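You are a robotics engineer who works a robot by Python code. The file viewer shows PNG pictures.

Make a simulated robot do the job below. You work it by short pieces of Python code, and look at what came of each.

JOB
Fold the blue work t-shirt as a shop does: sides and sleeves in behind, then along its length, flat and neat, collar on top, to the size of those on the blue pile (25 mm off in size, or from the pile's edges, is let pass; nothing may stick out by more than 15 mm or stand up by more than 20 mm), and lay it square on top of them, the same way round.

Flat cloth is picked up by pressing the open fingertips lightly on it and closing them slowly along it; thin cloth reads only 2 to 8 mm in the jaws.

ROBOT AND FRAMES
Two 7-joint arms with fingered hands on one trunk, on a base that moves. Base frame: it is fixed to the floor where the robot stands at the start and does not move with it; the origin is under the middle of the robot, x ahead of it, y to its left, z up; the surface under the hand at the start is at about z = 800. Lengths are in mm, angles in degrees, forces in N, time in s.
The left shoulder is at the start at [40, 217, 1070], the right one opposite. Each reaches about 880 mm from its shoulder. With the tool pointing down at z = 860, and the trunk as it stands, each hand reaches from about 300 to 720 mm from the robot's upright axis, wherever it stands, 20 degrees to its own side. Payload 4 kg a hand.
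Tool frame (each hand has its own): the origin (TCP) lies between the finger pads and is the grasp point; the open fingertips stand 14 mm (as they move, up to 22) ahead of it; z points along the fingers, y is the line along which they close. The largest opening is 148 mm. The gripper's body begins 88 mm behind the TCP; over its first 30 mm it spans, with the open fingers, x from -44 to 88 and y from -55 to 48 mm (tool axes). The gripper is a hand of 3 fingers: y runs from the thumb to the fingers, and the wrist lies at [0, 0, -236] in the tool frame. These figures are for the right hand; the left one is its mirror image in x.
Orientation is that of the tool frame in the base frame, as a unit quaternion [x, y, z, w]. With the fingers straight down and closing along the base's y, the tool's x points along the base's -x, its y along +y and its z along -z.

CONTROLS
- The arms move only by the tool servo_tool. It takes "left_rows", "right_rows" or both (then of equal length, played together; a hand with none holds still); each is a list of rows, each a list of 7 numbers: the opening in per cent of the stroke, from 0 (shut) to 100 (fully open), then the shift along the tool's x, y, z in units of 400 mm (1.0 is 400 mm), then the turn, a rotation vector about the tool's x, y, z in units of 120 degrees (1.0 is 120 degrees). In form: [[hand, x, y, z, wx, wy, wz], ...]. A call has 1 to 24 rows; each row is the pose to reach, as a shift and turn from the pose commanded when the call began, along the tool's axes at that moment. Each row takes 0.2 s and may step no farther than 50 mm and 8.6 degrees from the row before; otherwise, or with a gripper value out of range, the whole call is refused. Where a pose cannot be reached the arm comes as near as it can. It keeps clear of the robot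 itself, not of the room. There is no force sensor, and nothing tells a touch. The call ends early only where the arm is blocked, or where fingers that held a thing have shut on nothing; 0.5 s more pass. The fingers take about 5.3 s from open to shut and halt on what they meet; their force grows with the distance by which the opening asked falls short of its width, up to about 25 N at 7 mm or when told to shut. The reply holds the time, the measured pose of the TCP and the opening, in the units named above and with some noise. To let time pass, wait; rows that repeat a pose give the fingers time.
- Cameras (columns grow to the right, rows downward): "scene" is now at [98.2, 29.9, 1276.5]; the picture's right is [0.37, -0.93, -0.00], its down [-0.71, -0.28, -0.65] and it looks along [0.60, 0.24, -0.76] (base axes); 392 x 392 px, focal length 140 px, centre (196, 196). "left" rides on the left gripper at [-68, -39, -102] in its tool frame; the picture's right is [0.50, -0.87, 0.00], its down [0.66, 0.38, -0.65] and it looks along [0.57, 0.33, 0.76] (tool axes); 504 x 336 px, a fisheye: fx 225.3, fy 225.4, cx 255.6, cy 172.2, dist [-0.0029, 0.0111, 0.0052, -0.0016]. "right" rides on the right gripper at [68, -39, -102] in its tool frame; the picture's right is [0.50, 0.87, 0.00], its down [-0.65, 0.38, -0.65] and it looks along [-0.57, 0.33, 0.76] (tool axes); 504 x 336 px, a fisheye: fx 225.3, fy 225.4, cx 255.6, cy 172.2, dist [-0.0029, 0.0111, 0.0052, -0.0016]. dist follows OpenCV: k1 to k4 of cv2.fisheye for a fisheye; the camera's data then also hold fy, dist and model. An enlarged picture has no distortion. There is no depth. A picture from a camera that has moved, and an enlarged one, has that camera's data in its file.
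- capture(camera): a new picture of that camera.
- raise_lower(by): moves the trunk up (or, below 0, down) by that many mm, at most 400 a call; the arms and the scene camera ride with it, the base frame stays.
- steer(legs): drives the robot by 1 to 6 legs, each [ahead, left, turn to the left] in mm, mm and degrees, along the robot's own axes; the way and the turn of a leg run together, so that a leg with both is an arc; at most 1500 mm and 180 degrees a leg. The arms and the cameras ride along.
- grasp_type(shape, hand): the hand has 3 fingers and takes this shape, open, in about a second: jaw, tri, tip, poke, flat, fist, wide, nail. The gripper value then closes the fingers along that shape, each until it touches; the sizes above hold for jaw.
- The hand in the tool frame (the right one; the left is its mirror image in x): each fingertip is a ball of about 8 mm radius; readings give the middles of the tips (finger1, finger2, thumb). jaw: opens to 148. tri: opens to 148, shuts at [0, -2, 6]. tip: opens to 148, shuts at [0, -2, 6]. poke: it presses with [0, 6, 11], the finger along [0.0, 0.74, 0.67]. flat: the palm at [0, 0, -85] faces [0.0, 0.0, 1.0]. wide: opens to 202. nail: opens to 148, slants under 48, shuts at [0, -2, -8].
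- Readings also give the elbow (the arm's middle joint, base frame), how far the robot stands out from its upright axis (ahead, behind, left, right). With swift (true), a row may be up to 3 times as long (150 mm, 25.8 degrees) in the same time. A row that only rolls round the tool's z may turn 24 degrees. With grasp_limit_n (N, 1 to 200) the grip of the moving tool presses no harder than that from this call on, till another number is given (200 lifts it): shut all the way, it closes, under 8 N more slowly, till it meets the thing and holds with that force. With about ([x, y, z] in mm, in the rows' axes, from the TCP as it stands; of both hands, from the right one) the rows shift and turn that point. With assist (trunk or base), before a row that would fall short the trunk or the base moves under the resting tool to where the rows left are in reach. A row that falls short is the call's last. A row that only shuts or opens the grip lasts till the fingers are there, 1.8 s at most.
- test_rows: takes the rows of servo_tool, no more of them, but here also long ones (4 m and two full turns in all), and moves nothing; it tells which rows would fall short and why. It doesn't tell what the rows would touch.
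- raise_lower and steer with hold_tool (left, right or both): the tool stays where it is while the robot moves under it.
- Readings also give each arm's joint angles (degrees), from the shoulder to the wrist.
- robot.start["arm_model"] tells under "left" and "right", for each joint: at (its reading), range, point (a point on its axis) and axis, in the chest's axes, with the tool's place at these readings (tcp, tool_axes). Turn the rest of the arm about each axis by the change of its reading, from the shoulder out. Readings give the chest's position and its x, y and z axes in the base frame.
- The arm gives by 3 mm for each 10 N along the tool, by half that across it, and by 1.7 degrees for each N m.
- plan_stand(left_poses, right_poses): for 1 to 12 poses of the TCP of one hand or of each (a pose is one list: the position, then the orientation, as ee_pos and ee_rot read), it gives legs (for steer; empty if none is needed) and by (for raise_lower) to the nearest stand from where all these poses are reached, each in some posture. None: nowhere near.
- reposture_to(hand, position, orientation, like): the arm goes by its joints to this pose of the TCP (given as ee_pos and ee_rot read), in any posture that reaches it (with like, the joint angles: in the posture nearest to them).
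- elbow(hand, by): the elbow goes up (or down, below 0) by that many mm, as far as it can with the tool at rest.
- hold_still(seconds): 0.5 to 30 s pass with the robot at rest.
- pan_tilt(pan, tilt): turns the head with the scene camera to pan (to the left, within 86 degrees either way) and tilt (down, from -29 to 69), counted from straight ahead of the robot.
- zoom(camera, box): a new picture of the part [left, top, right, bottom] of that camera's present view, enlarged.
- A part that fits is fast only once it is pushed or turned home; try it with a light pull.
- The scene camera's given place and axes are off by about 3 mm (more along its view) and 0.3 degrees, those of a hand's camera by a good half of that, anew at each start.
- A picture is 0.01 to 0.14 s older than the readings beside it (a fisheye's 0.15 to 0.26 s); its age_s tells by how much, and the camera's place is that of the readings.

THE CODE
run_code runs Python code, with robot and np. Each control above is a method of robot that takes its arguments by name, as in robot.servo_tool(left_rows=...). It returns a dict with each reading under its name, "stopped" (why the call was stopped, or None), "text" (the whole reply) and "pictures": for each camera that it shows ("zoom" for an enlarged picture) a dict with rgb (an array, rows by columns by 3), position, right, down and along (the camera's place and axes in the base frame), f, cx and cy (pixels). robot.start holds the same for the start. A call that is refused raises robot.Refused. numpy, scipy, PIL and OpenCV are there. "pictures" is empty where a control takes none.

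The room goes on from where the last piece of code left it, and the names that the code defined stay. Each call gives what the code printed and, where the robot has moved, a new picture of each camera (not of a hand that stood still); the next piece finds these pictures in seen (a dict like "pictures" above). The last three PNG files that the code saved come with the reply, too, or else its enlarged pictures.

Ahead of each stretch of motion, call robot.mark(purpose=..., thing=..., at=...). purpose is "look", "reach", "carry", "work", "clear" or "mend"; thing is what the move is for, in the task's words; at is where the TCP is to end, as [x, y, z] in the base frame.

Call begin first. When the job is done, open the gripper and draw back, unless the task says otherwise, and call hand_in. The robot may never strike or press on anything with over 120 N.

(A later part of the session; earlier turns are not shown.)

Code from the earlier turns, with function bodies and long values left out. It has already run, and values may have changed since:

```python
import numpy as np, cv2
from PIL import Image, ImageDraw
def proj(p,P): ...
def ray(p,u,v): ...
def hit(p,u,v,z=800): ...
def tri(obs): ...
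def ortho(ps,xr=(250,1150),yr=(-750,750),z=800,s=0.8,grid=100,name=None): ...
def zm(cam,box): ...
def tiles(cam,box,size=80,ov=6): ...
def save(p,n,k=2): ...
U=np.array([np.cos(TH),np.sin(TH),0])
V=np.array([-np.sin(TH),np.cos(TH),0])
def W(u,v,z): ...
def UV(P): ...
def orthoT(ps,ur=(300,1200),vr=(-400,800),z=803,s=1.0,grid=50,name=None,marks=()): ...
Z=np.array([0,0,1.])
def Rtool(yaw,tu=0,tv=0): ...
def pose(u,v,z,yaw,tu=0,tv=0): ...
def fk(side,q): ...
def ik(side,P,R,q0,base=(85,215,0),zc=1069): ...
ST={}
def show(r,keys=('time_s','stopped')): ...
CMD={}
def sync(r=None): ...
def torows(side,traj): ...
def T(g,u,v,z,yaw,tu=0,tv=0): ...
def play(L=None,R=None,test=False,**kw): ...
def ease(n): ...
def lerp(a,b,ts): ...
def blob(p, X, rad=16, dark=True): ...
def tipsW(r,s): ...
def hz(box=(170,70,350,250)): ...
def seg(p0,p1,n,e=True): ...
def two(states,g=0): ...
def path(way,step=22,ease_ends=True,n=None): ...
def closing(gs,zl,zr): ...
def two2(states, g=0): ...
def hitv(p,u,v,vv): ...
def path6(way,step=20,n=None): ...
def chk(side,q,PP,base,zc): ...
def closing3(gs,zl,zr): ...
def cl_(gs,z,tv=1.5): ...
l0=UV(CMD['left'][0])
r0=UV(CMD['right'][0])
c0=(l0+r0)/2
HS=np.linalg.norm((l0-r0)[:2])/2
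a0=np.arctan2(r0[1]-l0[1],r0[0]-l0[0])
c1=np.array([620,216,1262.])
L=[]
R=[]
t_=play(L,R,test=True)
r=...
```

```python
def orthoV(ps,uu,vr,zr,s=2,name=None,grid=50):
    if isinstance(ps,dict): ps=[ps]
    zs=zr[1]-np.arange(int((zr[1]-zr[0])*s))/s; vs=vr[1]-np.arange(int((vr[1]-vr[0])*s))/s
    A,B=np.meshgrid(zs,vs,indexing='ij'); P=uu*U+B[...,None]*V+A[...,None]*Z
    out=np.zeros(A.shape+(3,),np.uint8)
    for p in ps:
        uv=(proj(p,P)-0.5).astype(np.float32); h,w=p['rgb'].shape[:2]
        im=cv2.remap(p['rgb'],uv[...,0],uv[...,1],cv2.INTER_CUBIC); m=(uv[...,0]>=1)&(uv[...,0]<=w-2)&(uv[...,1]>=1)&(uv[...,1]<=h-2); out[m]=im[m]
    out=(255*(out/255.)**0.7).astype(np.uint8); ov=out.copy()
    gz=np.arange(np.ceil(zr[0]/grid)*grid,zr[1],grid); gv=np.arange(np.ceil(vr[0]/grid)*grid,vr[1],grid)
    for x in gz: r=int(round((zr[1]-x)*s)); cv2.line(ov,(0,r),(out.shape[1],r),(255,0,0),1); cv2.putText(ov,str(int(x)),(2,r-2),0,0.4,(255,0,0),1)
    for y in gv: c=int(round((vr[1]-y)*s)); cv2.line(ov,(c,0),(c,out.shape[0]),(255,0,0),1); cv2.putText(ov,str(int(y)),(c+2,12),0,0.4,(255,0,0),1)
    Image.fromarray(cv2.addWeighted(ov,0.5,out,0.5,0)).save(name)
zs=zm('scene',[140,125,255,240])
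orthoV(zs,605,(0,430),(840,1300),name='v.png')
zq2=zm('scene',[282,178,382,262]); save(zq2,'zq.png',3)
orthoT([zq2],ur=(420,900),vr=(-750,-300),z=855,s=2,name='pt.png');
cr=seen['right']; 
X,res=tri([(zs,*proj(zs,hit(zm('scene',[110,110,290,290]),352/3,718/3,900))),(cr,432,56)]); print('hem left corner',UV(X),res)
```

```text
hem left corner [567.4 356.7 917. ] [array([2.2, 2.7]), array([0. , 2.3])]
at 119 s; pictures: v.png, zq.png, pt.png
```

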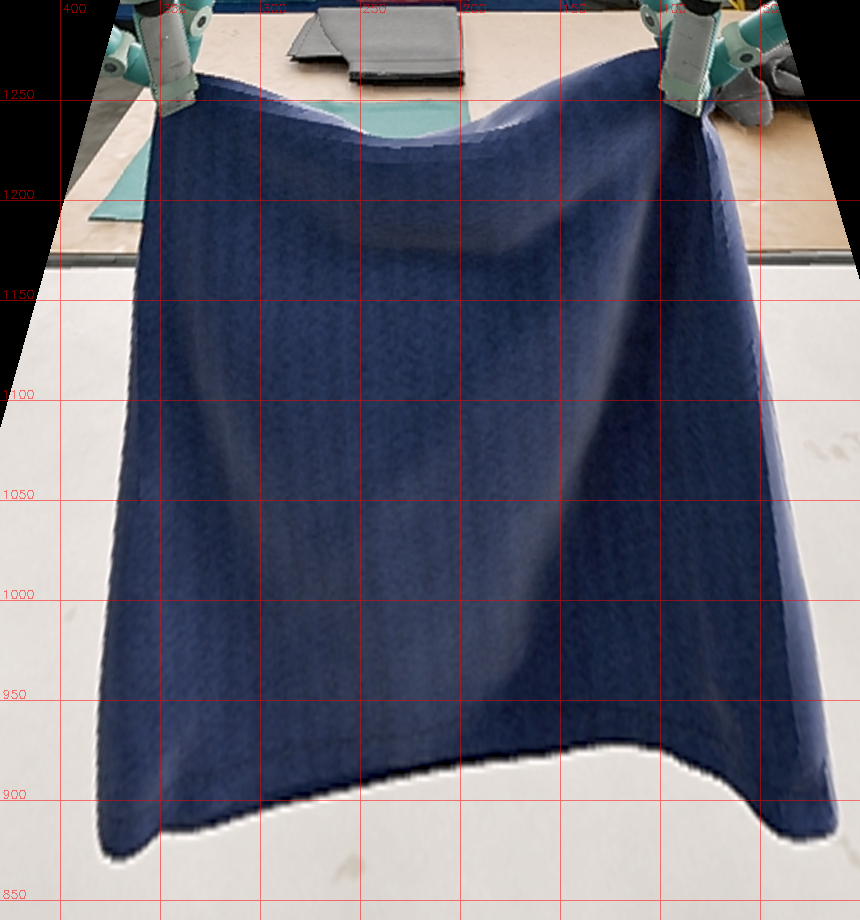

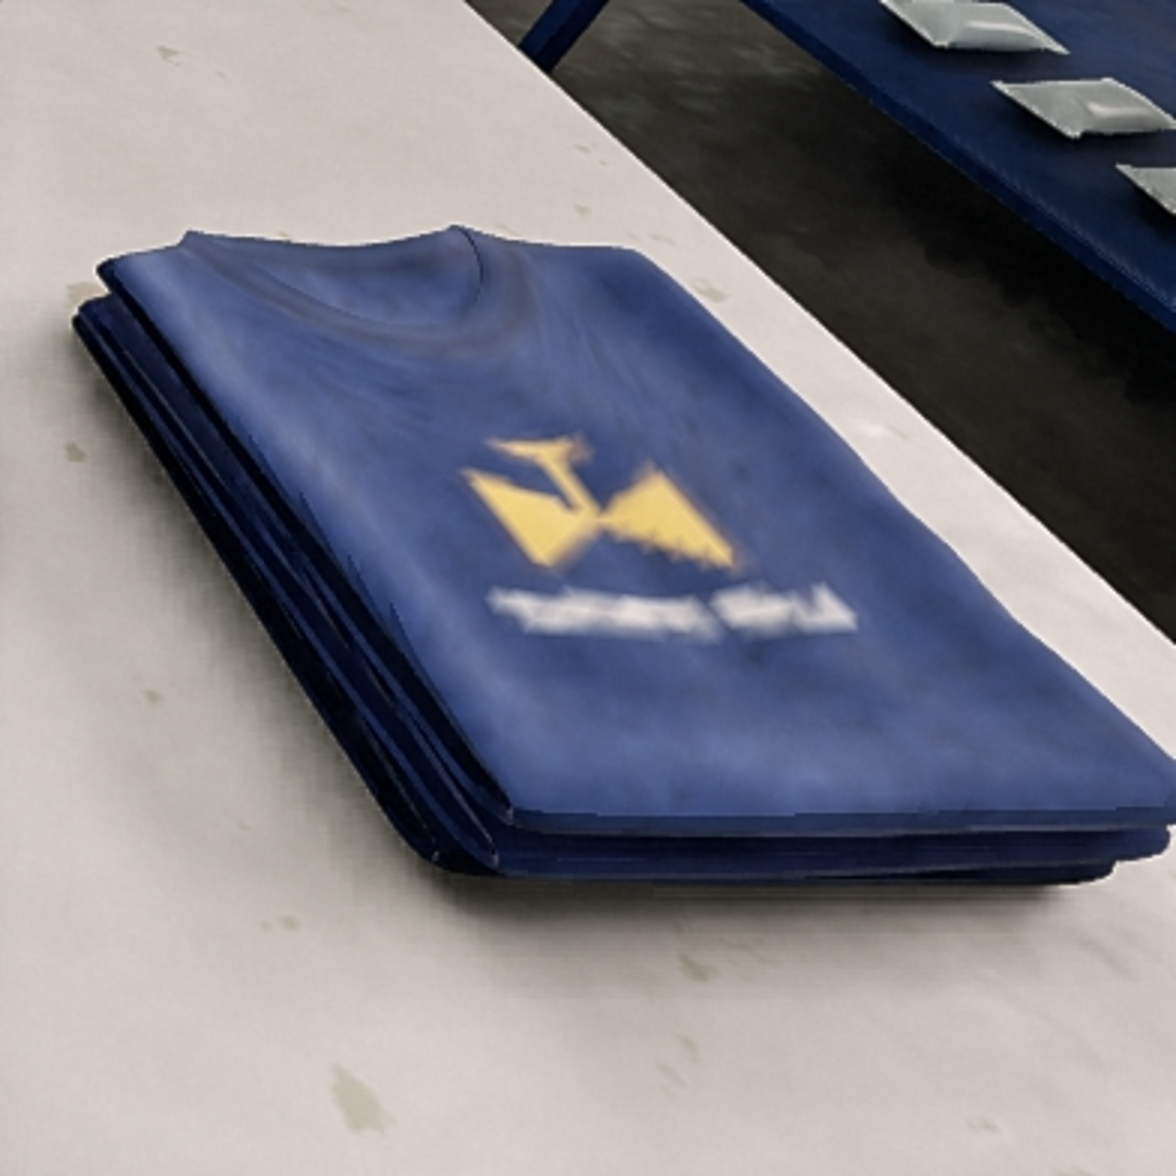

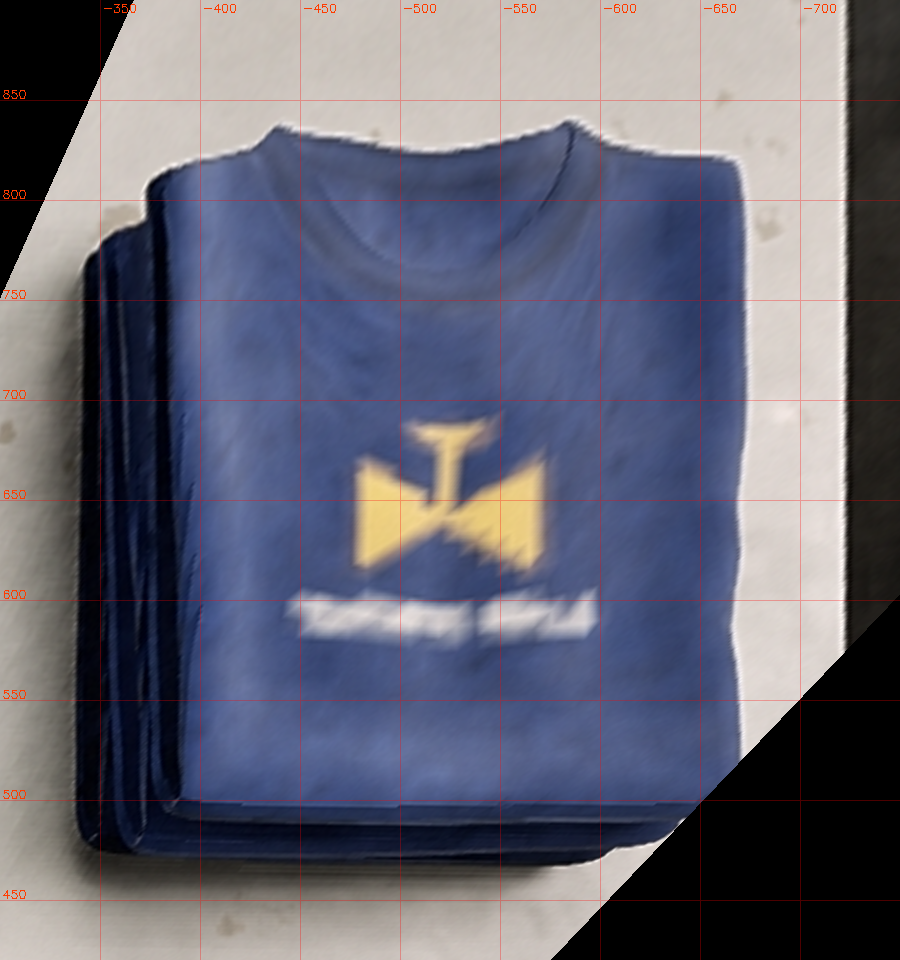

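```python
def bright(p,n,k=2,g=0.6):
    im=(255*(p['rgb']/255.)**g).astype(np.uint8); Image.fromarray(im).resize((im.shape[1]*k,im.shape[0]*k),Image.BICUBIC).save(n)
a=zm('right',[200,0,460,200]); bright(a,'a.png')
b=zm('left',[180,60,380,200]); bright(b,'b.png')
c=zm('scene',[150,160,245,230]); bright(c,'c.png',3)
```

```text
at 119 s; pictures: a.png, b.png, c.png
```

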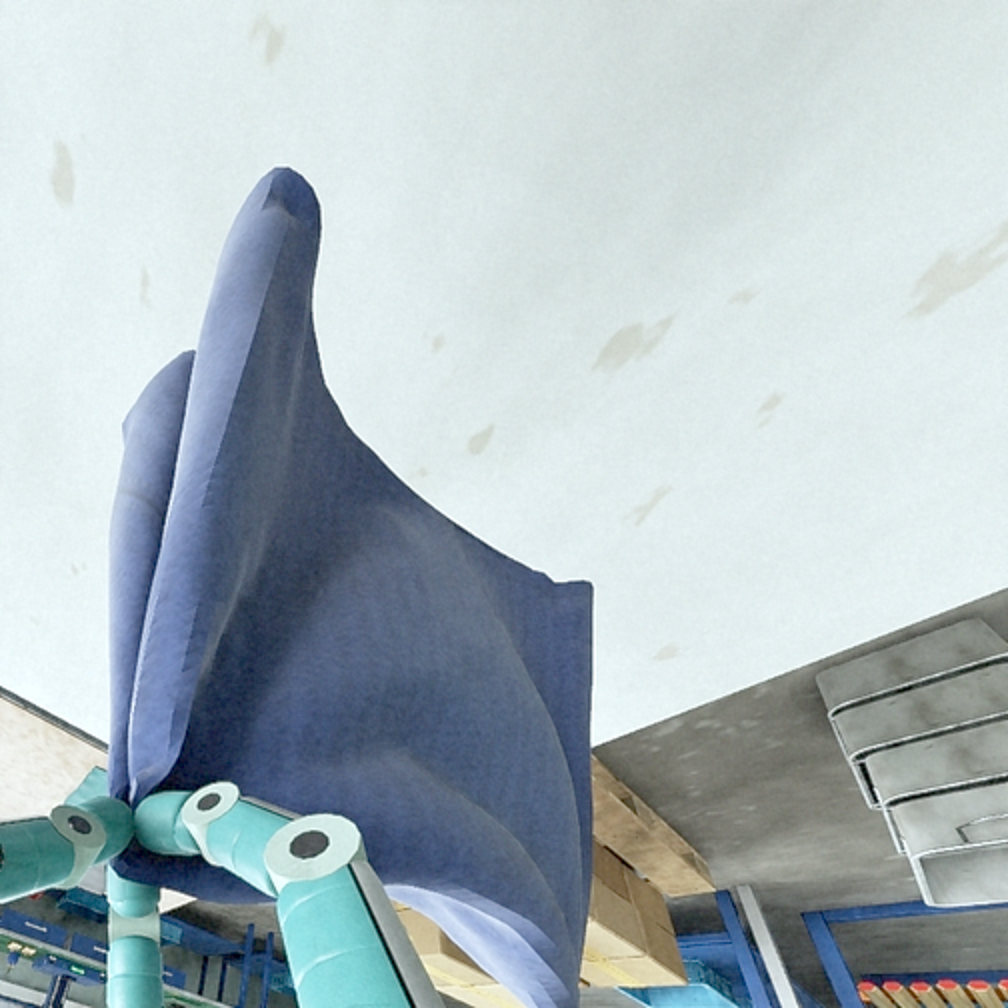

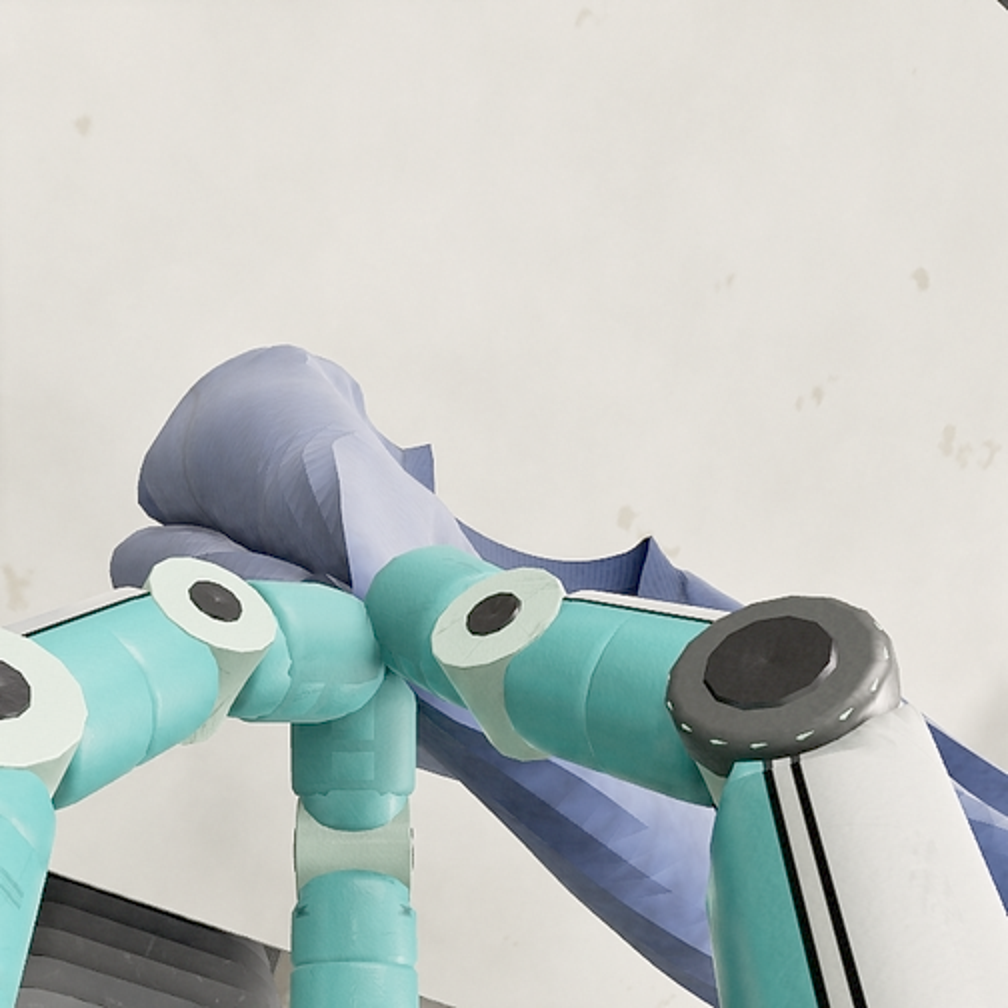

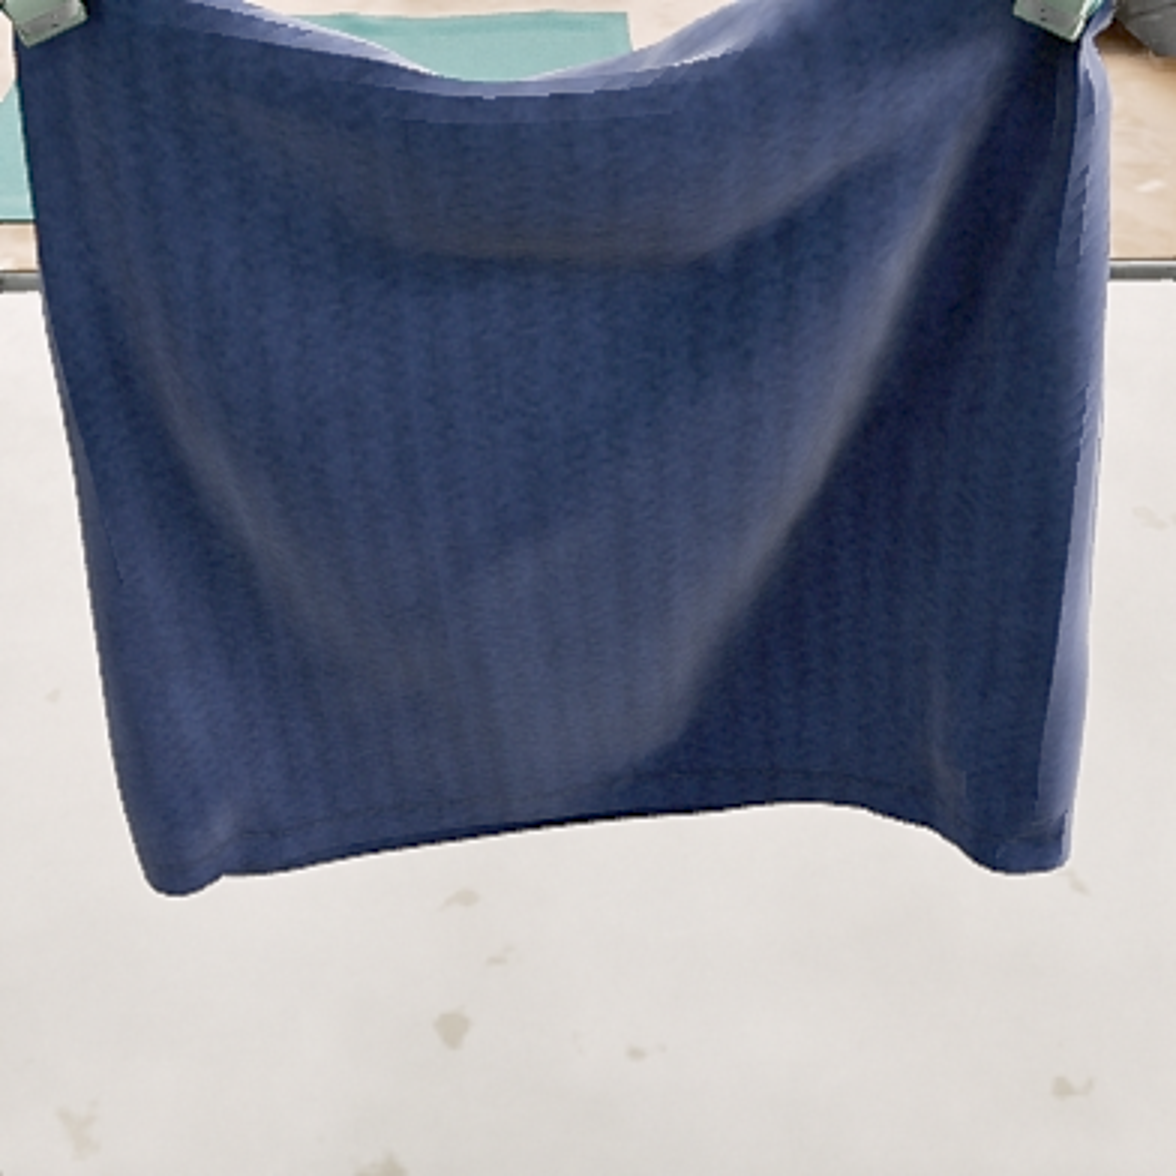

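```python
X,res=tri([(a,285/2,168/2),(c,1020/3,873/3)]); print('hem right',UV(X),res)
X,res=tri([(a,590/2,583/2),(c,178/3,896/3)]); print('hem left',UV(X),res)
for z in (915,935):
    print(z,'right cam: hem loop',[UV(hit(a,u/2,v/2,z))[:2] for u,v in ((240,215),(260,180),(285,168),(315,190),(318,260),(330,390),(430,505),(552,580))])
    print(z,'right cam: shoulder loop',[UV(hit(a,u/2,v/2,z))[:2] for u,v in ((193,352),(150,385),(122,428))])
    print(z,'left cam: shoulder loop',[UV(hit(b,u/2,v/2,z))[:2] for u,v in ((140,500),(145,455),(200,380),(290,347),(350,375),(432,445),(652,537))],'hem loop',UV(hit(b,112/2,560/2,z))[:2])
    print(z,'scene edges',UV(hit(c,148/3,880/3,z)),UV(hit(c,1072/3,855/3,z)))
```

```text
hem right [556.3  43.8 943.5] [array([ 1.9, 11.2]), array([5.5, 2.4])]
hem left [565.9 355.1 923.3] [array([-0.4,  1.3]), array([0.9, 1.1])]
915 right cam: hem loop [array([576.5,  27.3]), array([564.5,  29.9]), array([556.6,  38.5]), array([553.7,  55.5]), array([566.6,  72.5]), array([595.2, 115.9]), array([597.9, 220.5]), array([578.8, 337.4])]
915 right cam: shoulder loop [array([626.1,  31.7]), array([652.1,  14.5]), array([680.6,   6.7])]
915 left cam: shoulder loop [array([616.9, 379.2]), array([636.7, 385.3]), array([678.6, 376.4]), array([711.5, 345.6]), array([714.1, 314.5]), array([704.5, 262.8]), array([719.3, 129.1])] hem loop [585.7 379.8]
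915 scene edges [580.7 370.9 915. ] [588.2  18.2 915. ]
935 right cam: hem loop [array([573.2,  27.7]), array([561.9,  30.2]), array([554.3,  38.4]), array([551.6,  54.6]), array([563.8,  70.7]), array([591., 112.]), array([593.6, 211.5]), array([575.4, 322.6])]
935 right cam: shoulder loop [array([620.4,  32. ]), array([645.1,  15.6]), array([672.2,   8.2])]
935 left cam: shoulder loop [array([617.5, 379.8]), array([636.4, 385.7]), array([676.6, 377.2]), array([708.1, 347.6]), array([710.5, 317.9]), array([701.3, 268.4]), array([715.5, 140.4])] hem loop [587.6 380.4]
935 scene edges [566.3 365.2 935. ] [573.5  25.5 935. ]
at 119 s; pictures: none, as the robot has not moved
```

```python
r=ST['r']; qL=np.array(r['left_joint angles']); qR=np.array(r['right_joint angles'])
b1=(84,-10,0)
q=chk('left',qL,[pose(500,-50,1262,105,15,-10),pose(430,-270,1262,150,0,-20)],b1,1243)
q=chk('left',q,[pose(430,-120,1145,150,0,-10),pose(430,60,980,150,0,0),pose(430,230,828,150,0,0)],b1,1143)
q=chk('right',qR,[pose(700,-250,1262,45,25,-5),pose(715,-270,1262,90,22,-10)],b1,1243)
q=chk('right',q,[pose(715,-120,1145,90,22,0),pose(715,60,980,90,22,10),pose(715,230,828,90,25,20)],b1,1143)
```

```text
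left [ 500.  -50. 1262.] [ 114.7   12.4  -73.4  103.4 -116.6  118.2   72. ] 0.0
left [ 430. -270. 1262.] [ 108.1  -19.   -62.7   73.6 -120.1  116.2  119.8] 0.0
left [ 430. -120. 1145.] [ 107.6   -0.7  -65.3   96.5 -115.4  126.3  119.8] 0.0
left [430.  60. 980.] [  92.    24.5  -77.1  128.1 -122.8  123.7  121.6] 0.0
left [430. 230. 828.] [  75.2   56.6  -90.5  134.5 -137.5  104.7  105.4] 0.0
right [ 700. -250. 1262.] [ 121.1   35.   -99.4   82.2 -121.4  107.1   55.5] 0.0
right [ 715. -270. 1262.] [ 124.3   30.8 -108.5   74.1 -117.1  106.1    3.8] 0.0
right [ 715. -120. 1145.] [ 118.3   19.5  -99.3   72.5 -114.   102.8   20.1] 0.0
right [715.  60. 980.] [  97.7    3.9  -93.8   71.  -123.6   86.    46.4] 0.0
right [715. 230. 828.] [  76.4  -21.   -90.    37.6 -133.4   63.5   52.1] 2.8
at 119 s; pictures: none, as the robot has not moved
```

```python
robot.mark(purpose='mend',thing='blue work t-shirt, lay it down to fold the opened flaps in again',at=list(W(430,215,828)))
r=robot.steer(legs=[[0,-206,0]]); show(r); sync()
l0=UV(CMD['left'][0]); r0=UV(CMD['right'][0]); c0=(l0+r0)/2
a0=np.arctan2(r0[1]-l0[1],r0[0]-l0[0]); hs0=np.linalg.norm((l0-r0)[:2])/2; HS=143
c1=np.array([572,-240,1255.])
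L=[];R=[]
for t in ease(20):
    c=c0+(c1-c0)*t; a=a0*(1-t); dv=np.array([np.cos(a),np.sin(a),0])*(hs0+(HS-hs0)*t)
    L.append(T(0,*(c-dv),60+90*t,28*(1-t),-18*t)); R.append(T(0,*(c+dv),90*t,28-6*t,-8*t))
t_=play(L,R,test=True)
if 'every row' in t_['text']:
    r=play(L,R)
    save(zm('scene',[200,110,380,290]),'s.png',3)
    hz((60,0,440,336));
```

```text
t 121.6 stopped None base [78.8 15.7] -5.8 chest z 1243.3
left uvz [ 616.7  145.8 1263.8] w 10.4 tips [[-3.5, 3.1, 1.2], [7.2, 5.0, 3.3], [-0.7, -10.0, 4.2]] q [123.1, 33.7, -92.5, 104.4, -121.1, 108.5, 6.4]
right uvz [ 614.6 -131.8 1262.1] w 10.4 tips [[8.2, 3.3, 3.4], [-8.1, 3.8, 4.7], [0.5, -9.5, 3.9]] q [118.4, 32.7, -86.2, 103.8, -127.0, 114.3, 123.2]
every row is in reach
left fingertips at the last pose, as now bent (base frame): [[404.0, -273.0, 1254.0], [411.0, -281.0, 1254.0], [413.0, -265.0, 1248.0]]
right fingertips at the last pose, as now bent (base frame): [[691.0, -304.0, 1252.0], [691.0, -288.0, 1249.0], [703.0, -296.0, 1255.0]]
t 127.2 stopped None base [78.8 15.8] -5.7 chest z 1243.6
left uvz [ 428.7 -237.3 1254.9] w 10.1 tips [[-3.2, 2.6, 1.8], [6.3, 5.0, 2.7], [-0.7, -10.0, 4.2]] q [108.5, -16.9, -64.1, 76.1, -119.4, 117.0, 120.8]
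right uvz [ 715.2 -237.8 1255.2] w 10.4 tips [[7.6, 4.1, 4.4], [-8.1, 3.8, 4.7], [0.5, -9.5, 3.9]] q [123.8, 29.1, -108.0, 73.0, -114.9, 104.1, 5.3]
TEXT ["left joints allow a turn about the tool's z of: [290.0, -60.0]", "right joints allow a turn about the tool's z of: [190.0, -180.0]"]
at 128 s; pictures: scene, right, left, s.png, hz.png
```

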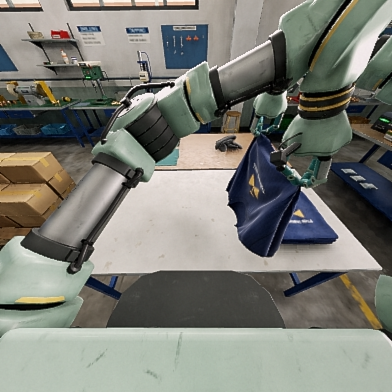

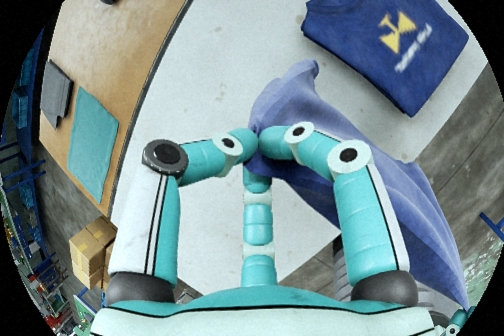

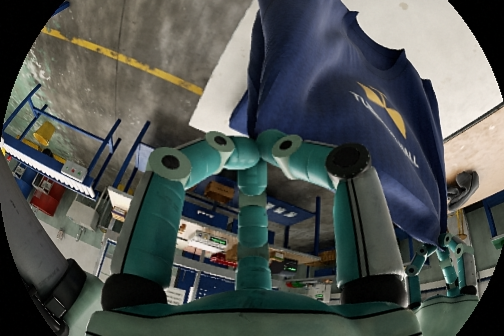

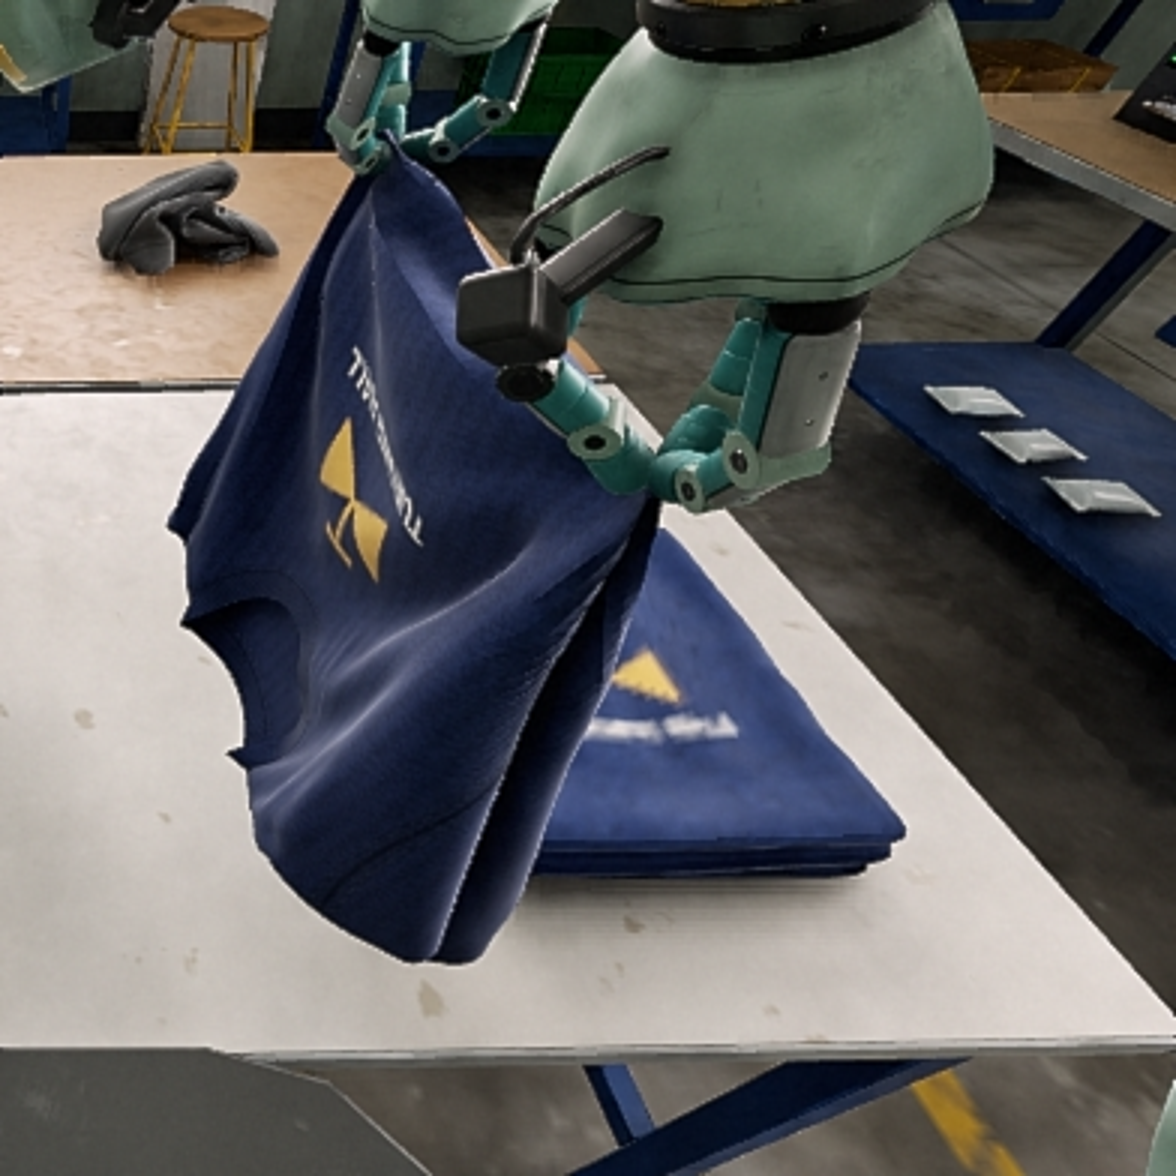

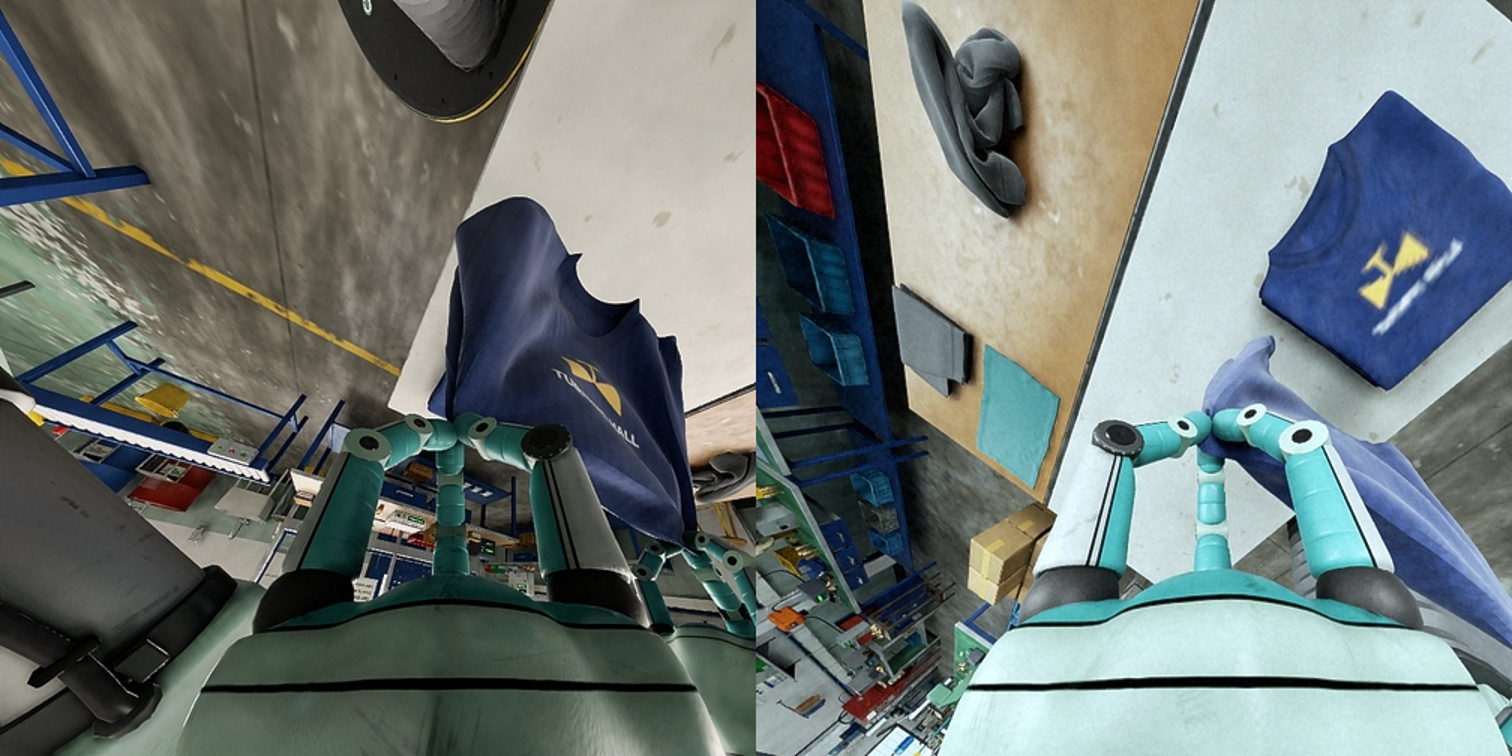

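```python
zs=zm('scene',[200,110,380,290]); a=zm('left',[60,0,440,336]); PILE_R=zm('right',[290,0,480,130])
for nm,o in [('collar near',[(zs,227/3,753/3),(a,582/1.5,254/1.5)]),('collar far',[(zs,180/3,622/3),(a,640/1.5,299/1.5)]),('far shoulder',[(zs,167/3,524/3),(a,677/1.5,337/1.5)]),('logo c',[(zs,354/3,500/3),(a,592/1.5,381/1.5)])]:
    X,res=tri(o); print(nm,UV(X),res)
orthoT([seen['right']],ur=(420,900),vr=(-750,-300),z=855,s=2,name='pt.png');
```

```text
collar near [ 535.7 -168.   917.8] [array([-0.5, -0.5]), array([-0.8,  0.2])]
collar far [ 652.4 -156.7  920.4] [array([-0.2, -0.3]), array([-0.4, -0. ])]
far shoulder [ 726.6 -154.1  955.1] [array([-0.1, -0.2]), array([-0.3, -0.1])]
logo c [ 579.8 -217.2 1105.8] [array([1. , 0.9]), array([1.6, 0.1])]
at 129 s; pictures: pt.png
```

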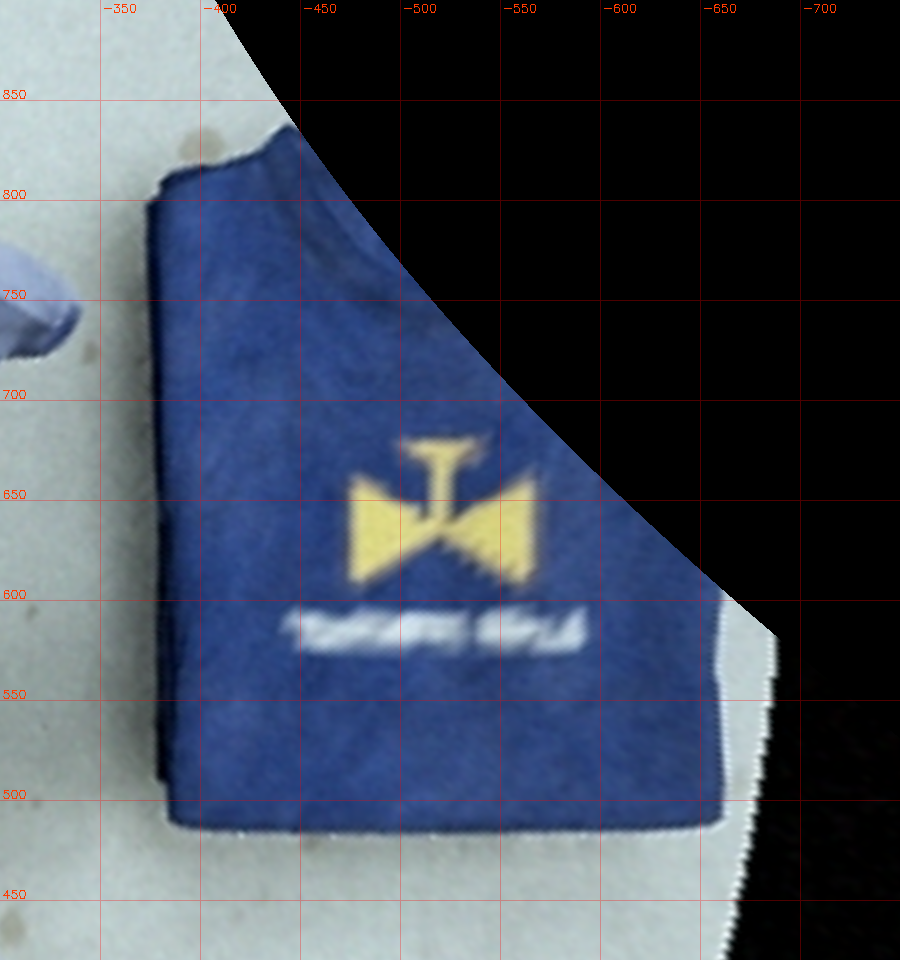

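```python
r=robot.raise_lower(by=-108); show(r); sync()
l0=UV(CMD['left'][0]); r0=UV(CMD['right'][0])
# v, z, uL, uR, tvL, tvR, tuR
way=[(l0[1],l0[2],l0[0],r0[0],-18,-8,22),(-200,1129,433,719,-15,-6,22),(-70,1121,436,722,-6,0,22),(40,1020,436,722,-4,6,23),(150,890,436,722,-4,14,25),(205,830,436,722,-4,18,26)]
stt=path6(way,n=24)
L=[T(0,s[2],s[0],s[1],150,0,s[4]) for s in stt]; R=[T(0,s[3],s[0],s[1],90,s[6],s[5]) for s in stt]
t_=play(L,R,test=True)
```

```text
t 131.4 stopped None base [78.8 15.9] -5.7 chest z 1135.2
left uvz [ 428.5 -237.1 1147.1] w 10.1 tips [[-3.2, 2.6, 1.8], [6.3, 5.0, 2.7], [-0.7, -10.0, 4.2]] q [108.5, -17.2, -63.8, 75.6, -119.9, 117.6, 120.1]
right uvz [ 714.3 -237.4 1148. ] w 10.4 tips [[7.6, 4.1, 4.4], [-8.1, 3.8, 4.7], [0.5, -9.5, 3.9]] q [123.9, 29.0, -108.0, 72.9, -114.9, 104.1, 5.2]
every row is in reach
left fingertips at the last pose, as now bent (base frame): [[447.0, 168.0, 828.0], [453.0, 161.0, 828.0], [457.0, 177.0, 826.0]]
right fingertips at the last pose, as now bent (base frame): [[735.0, 139.0, 822.0], [736.0, 154.0, 827.0], [747.0, 144.0, 830.0]]
at 132 s; pictures: scene, right, left
```

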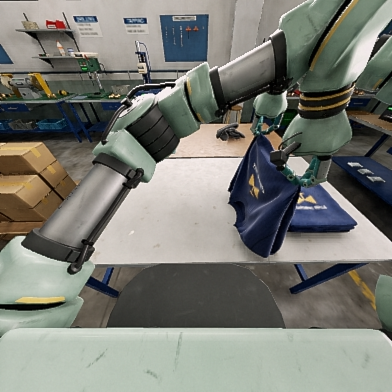

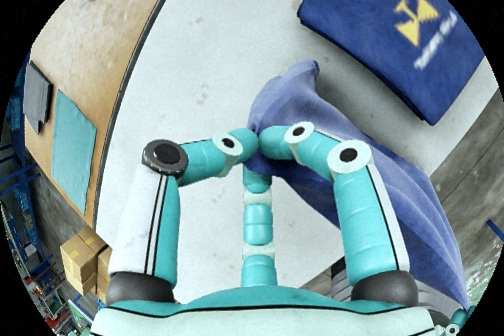

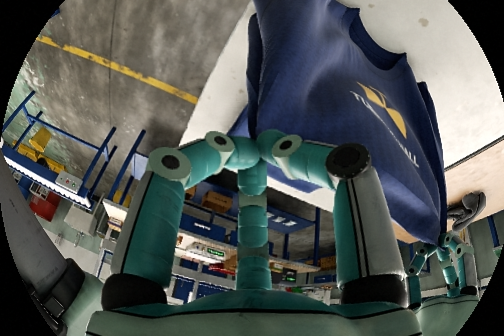

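```python
k=12
print(stt[k-1])
r=play(L[:k],R[:k])
save(zm('scene',[140,130,310,290]),'s.png',3)
hz((60,0,440,336));
```

```text
[  16.2 1047.7  436.   722.    -4.1    4.6   22.7]
t 137.7 stopped None base [78.8 15.9] -5.7 chest z 1135.3
left uvz [ 436.8   16.1 1047.7] w 10.1 tips [[-3.2, 2.6, 1.8], [6.3, 5.0, 2.7], [-0.7, -10.0, 4.2]] q [99.4, 15.6, -70.6, 116.8, -117.7, 126.5, 121.2]
right uvz [ 723.2   16.4 1046.6] w 10.4 tips [[7.6, 4.1, 4.4], [-8.1, 3.8, 4.7], [0.5, -9.5, 3.9]] q [108.4, 7.8, -97.4, 70.0, -116.6, 91.6, 35.9]
TEXT ["left joints allow a turn about the tool's z of: [300.0, -70.0]", "right joints allow a turn about the tool's z of: [160.0, -210.0]"]
at 138 s; pictures: scene, right, left, s.png, hz.png
```

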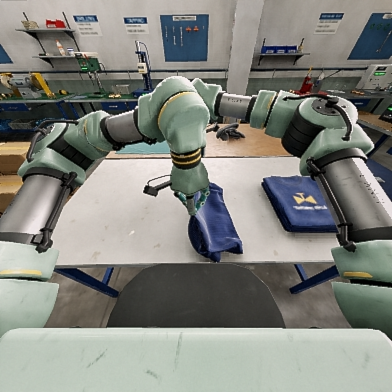

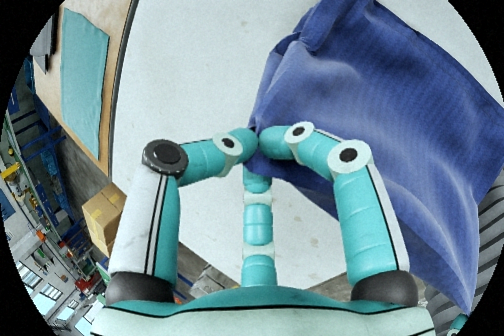

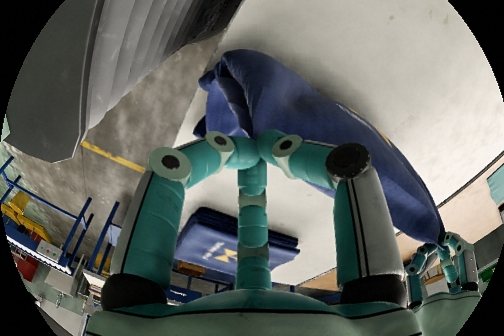

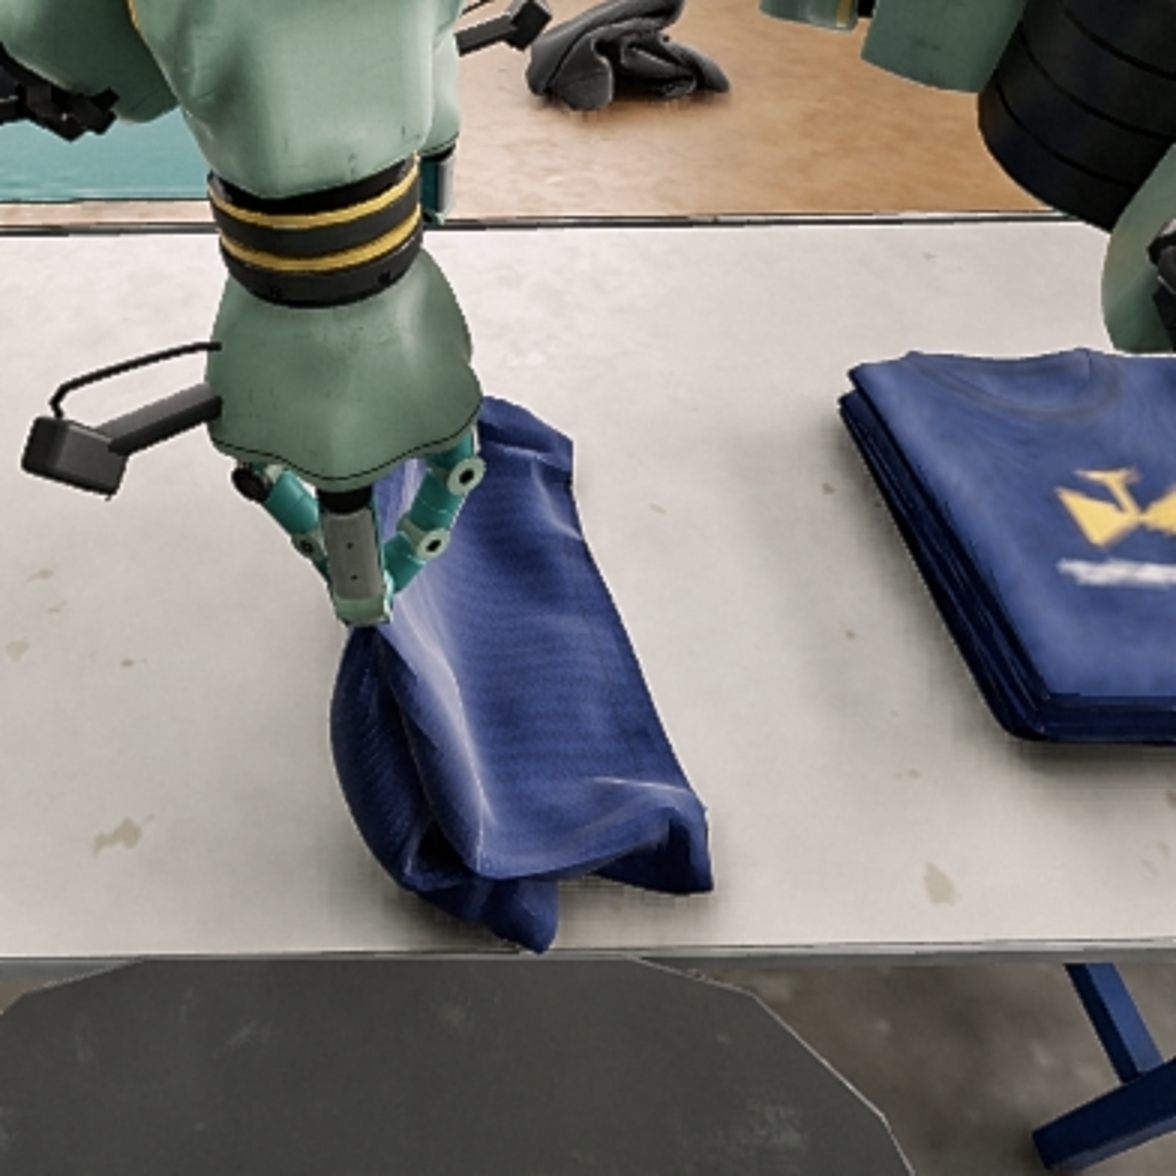

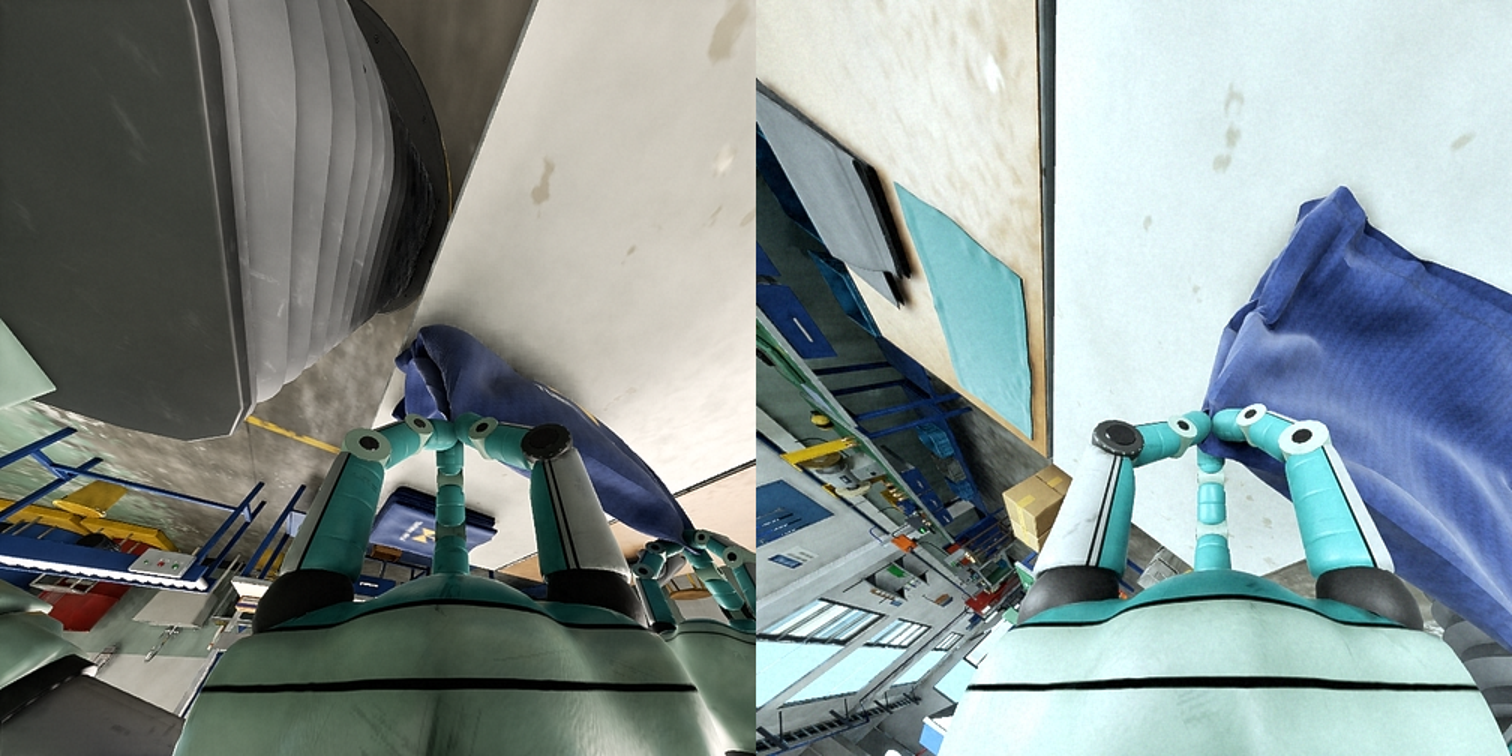

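```python
r=play(L[k:],R[k:])
save(zm('scene',[100,140,290,290]),'s.png',3)
hz((60,0,440,336));
```

```text
t 142.1 stopped None base [78.8 15.9] -5.7 chest z 1135.3
left uvz [436.2 205.2 830.3] w 10.1 tips [[-3.2, 2.6, 1.8], [6.3, 5.0, 2.7], [-0.7, -10.0, 4.2]] q [73.4, 51.2, -84.8, 134.3, -136.3, 106.4, 109.7]
right uvz [723.3 205.9 828.9] w 10.4 tips [[7.7, 3.1, 3.9], [-8.1, 3.8, 4.7], [0.5, -9.5, 3.9]] q [80.8, -14.2, -96.0, 48.0, -130.1, 63.9, 55.6]
TEXT ["left joints allow a turn about the tool's z of: [310.0, -90.0]", "right joints allow a turn about the tool's z of: [130.0, -230.0]"]
at 142 s; pictures: scene, right, left, s.png, hz.png
```

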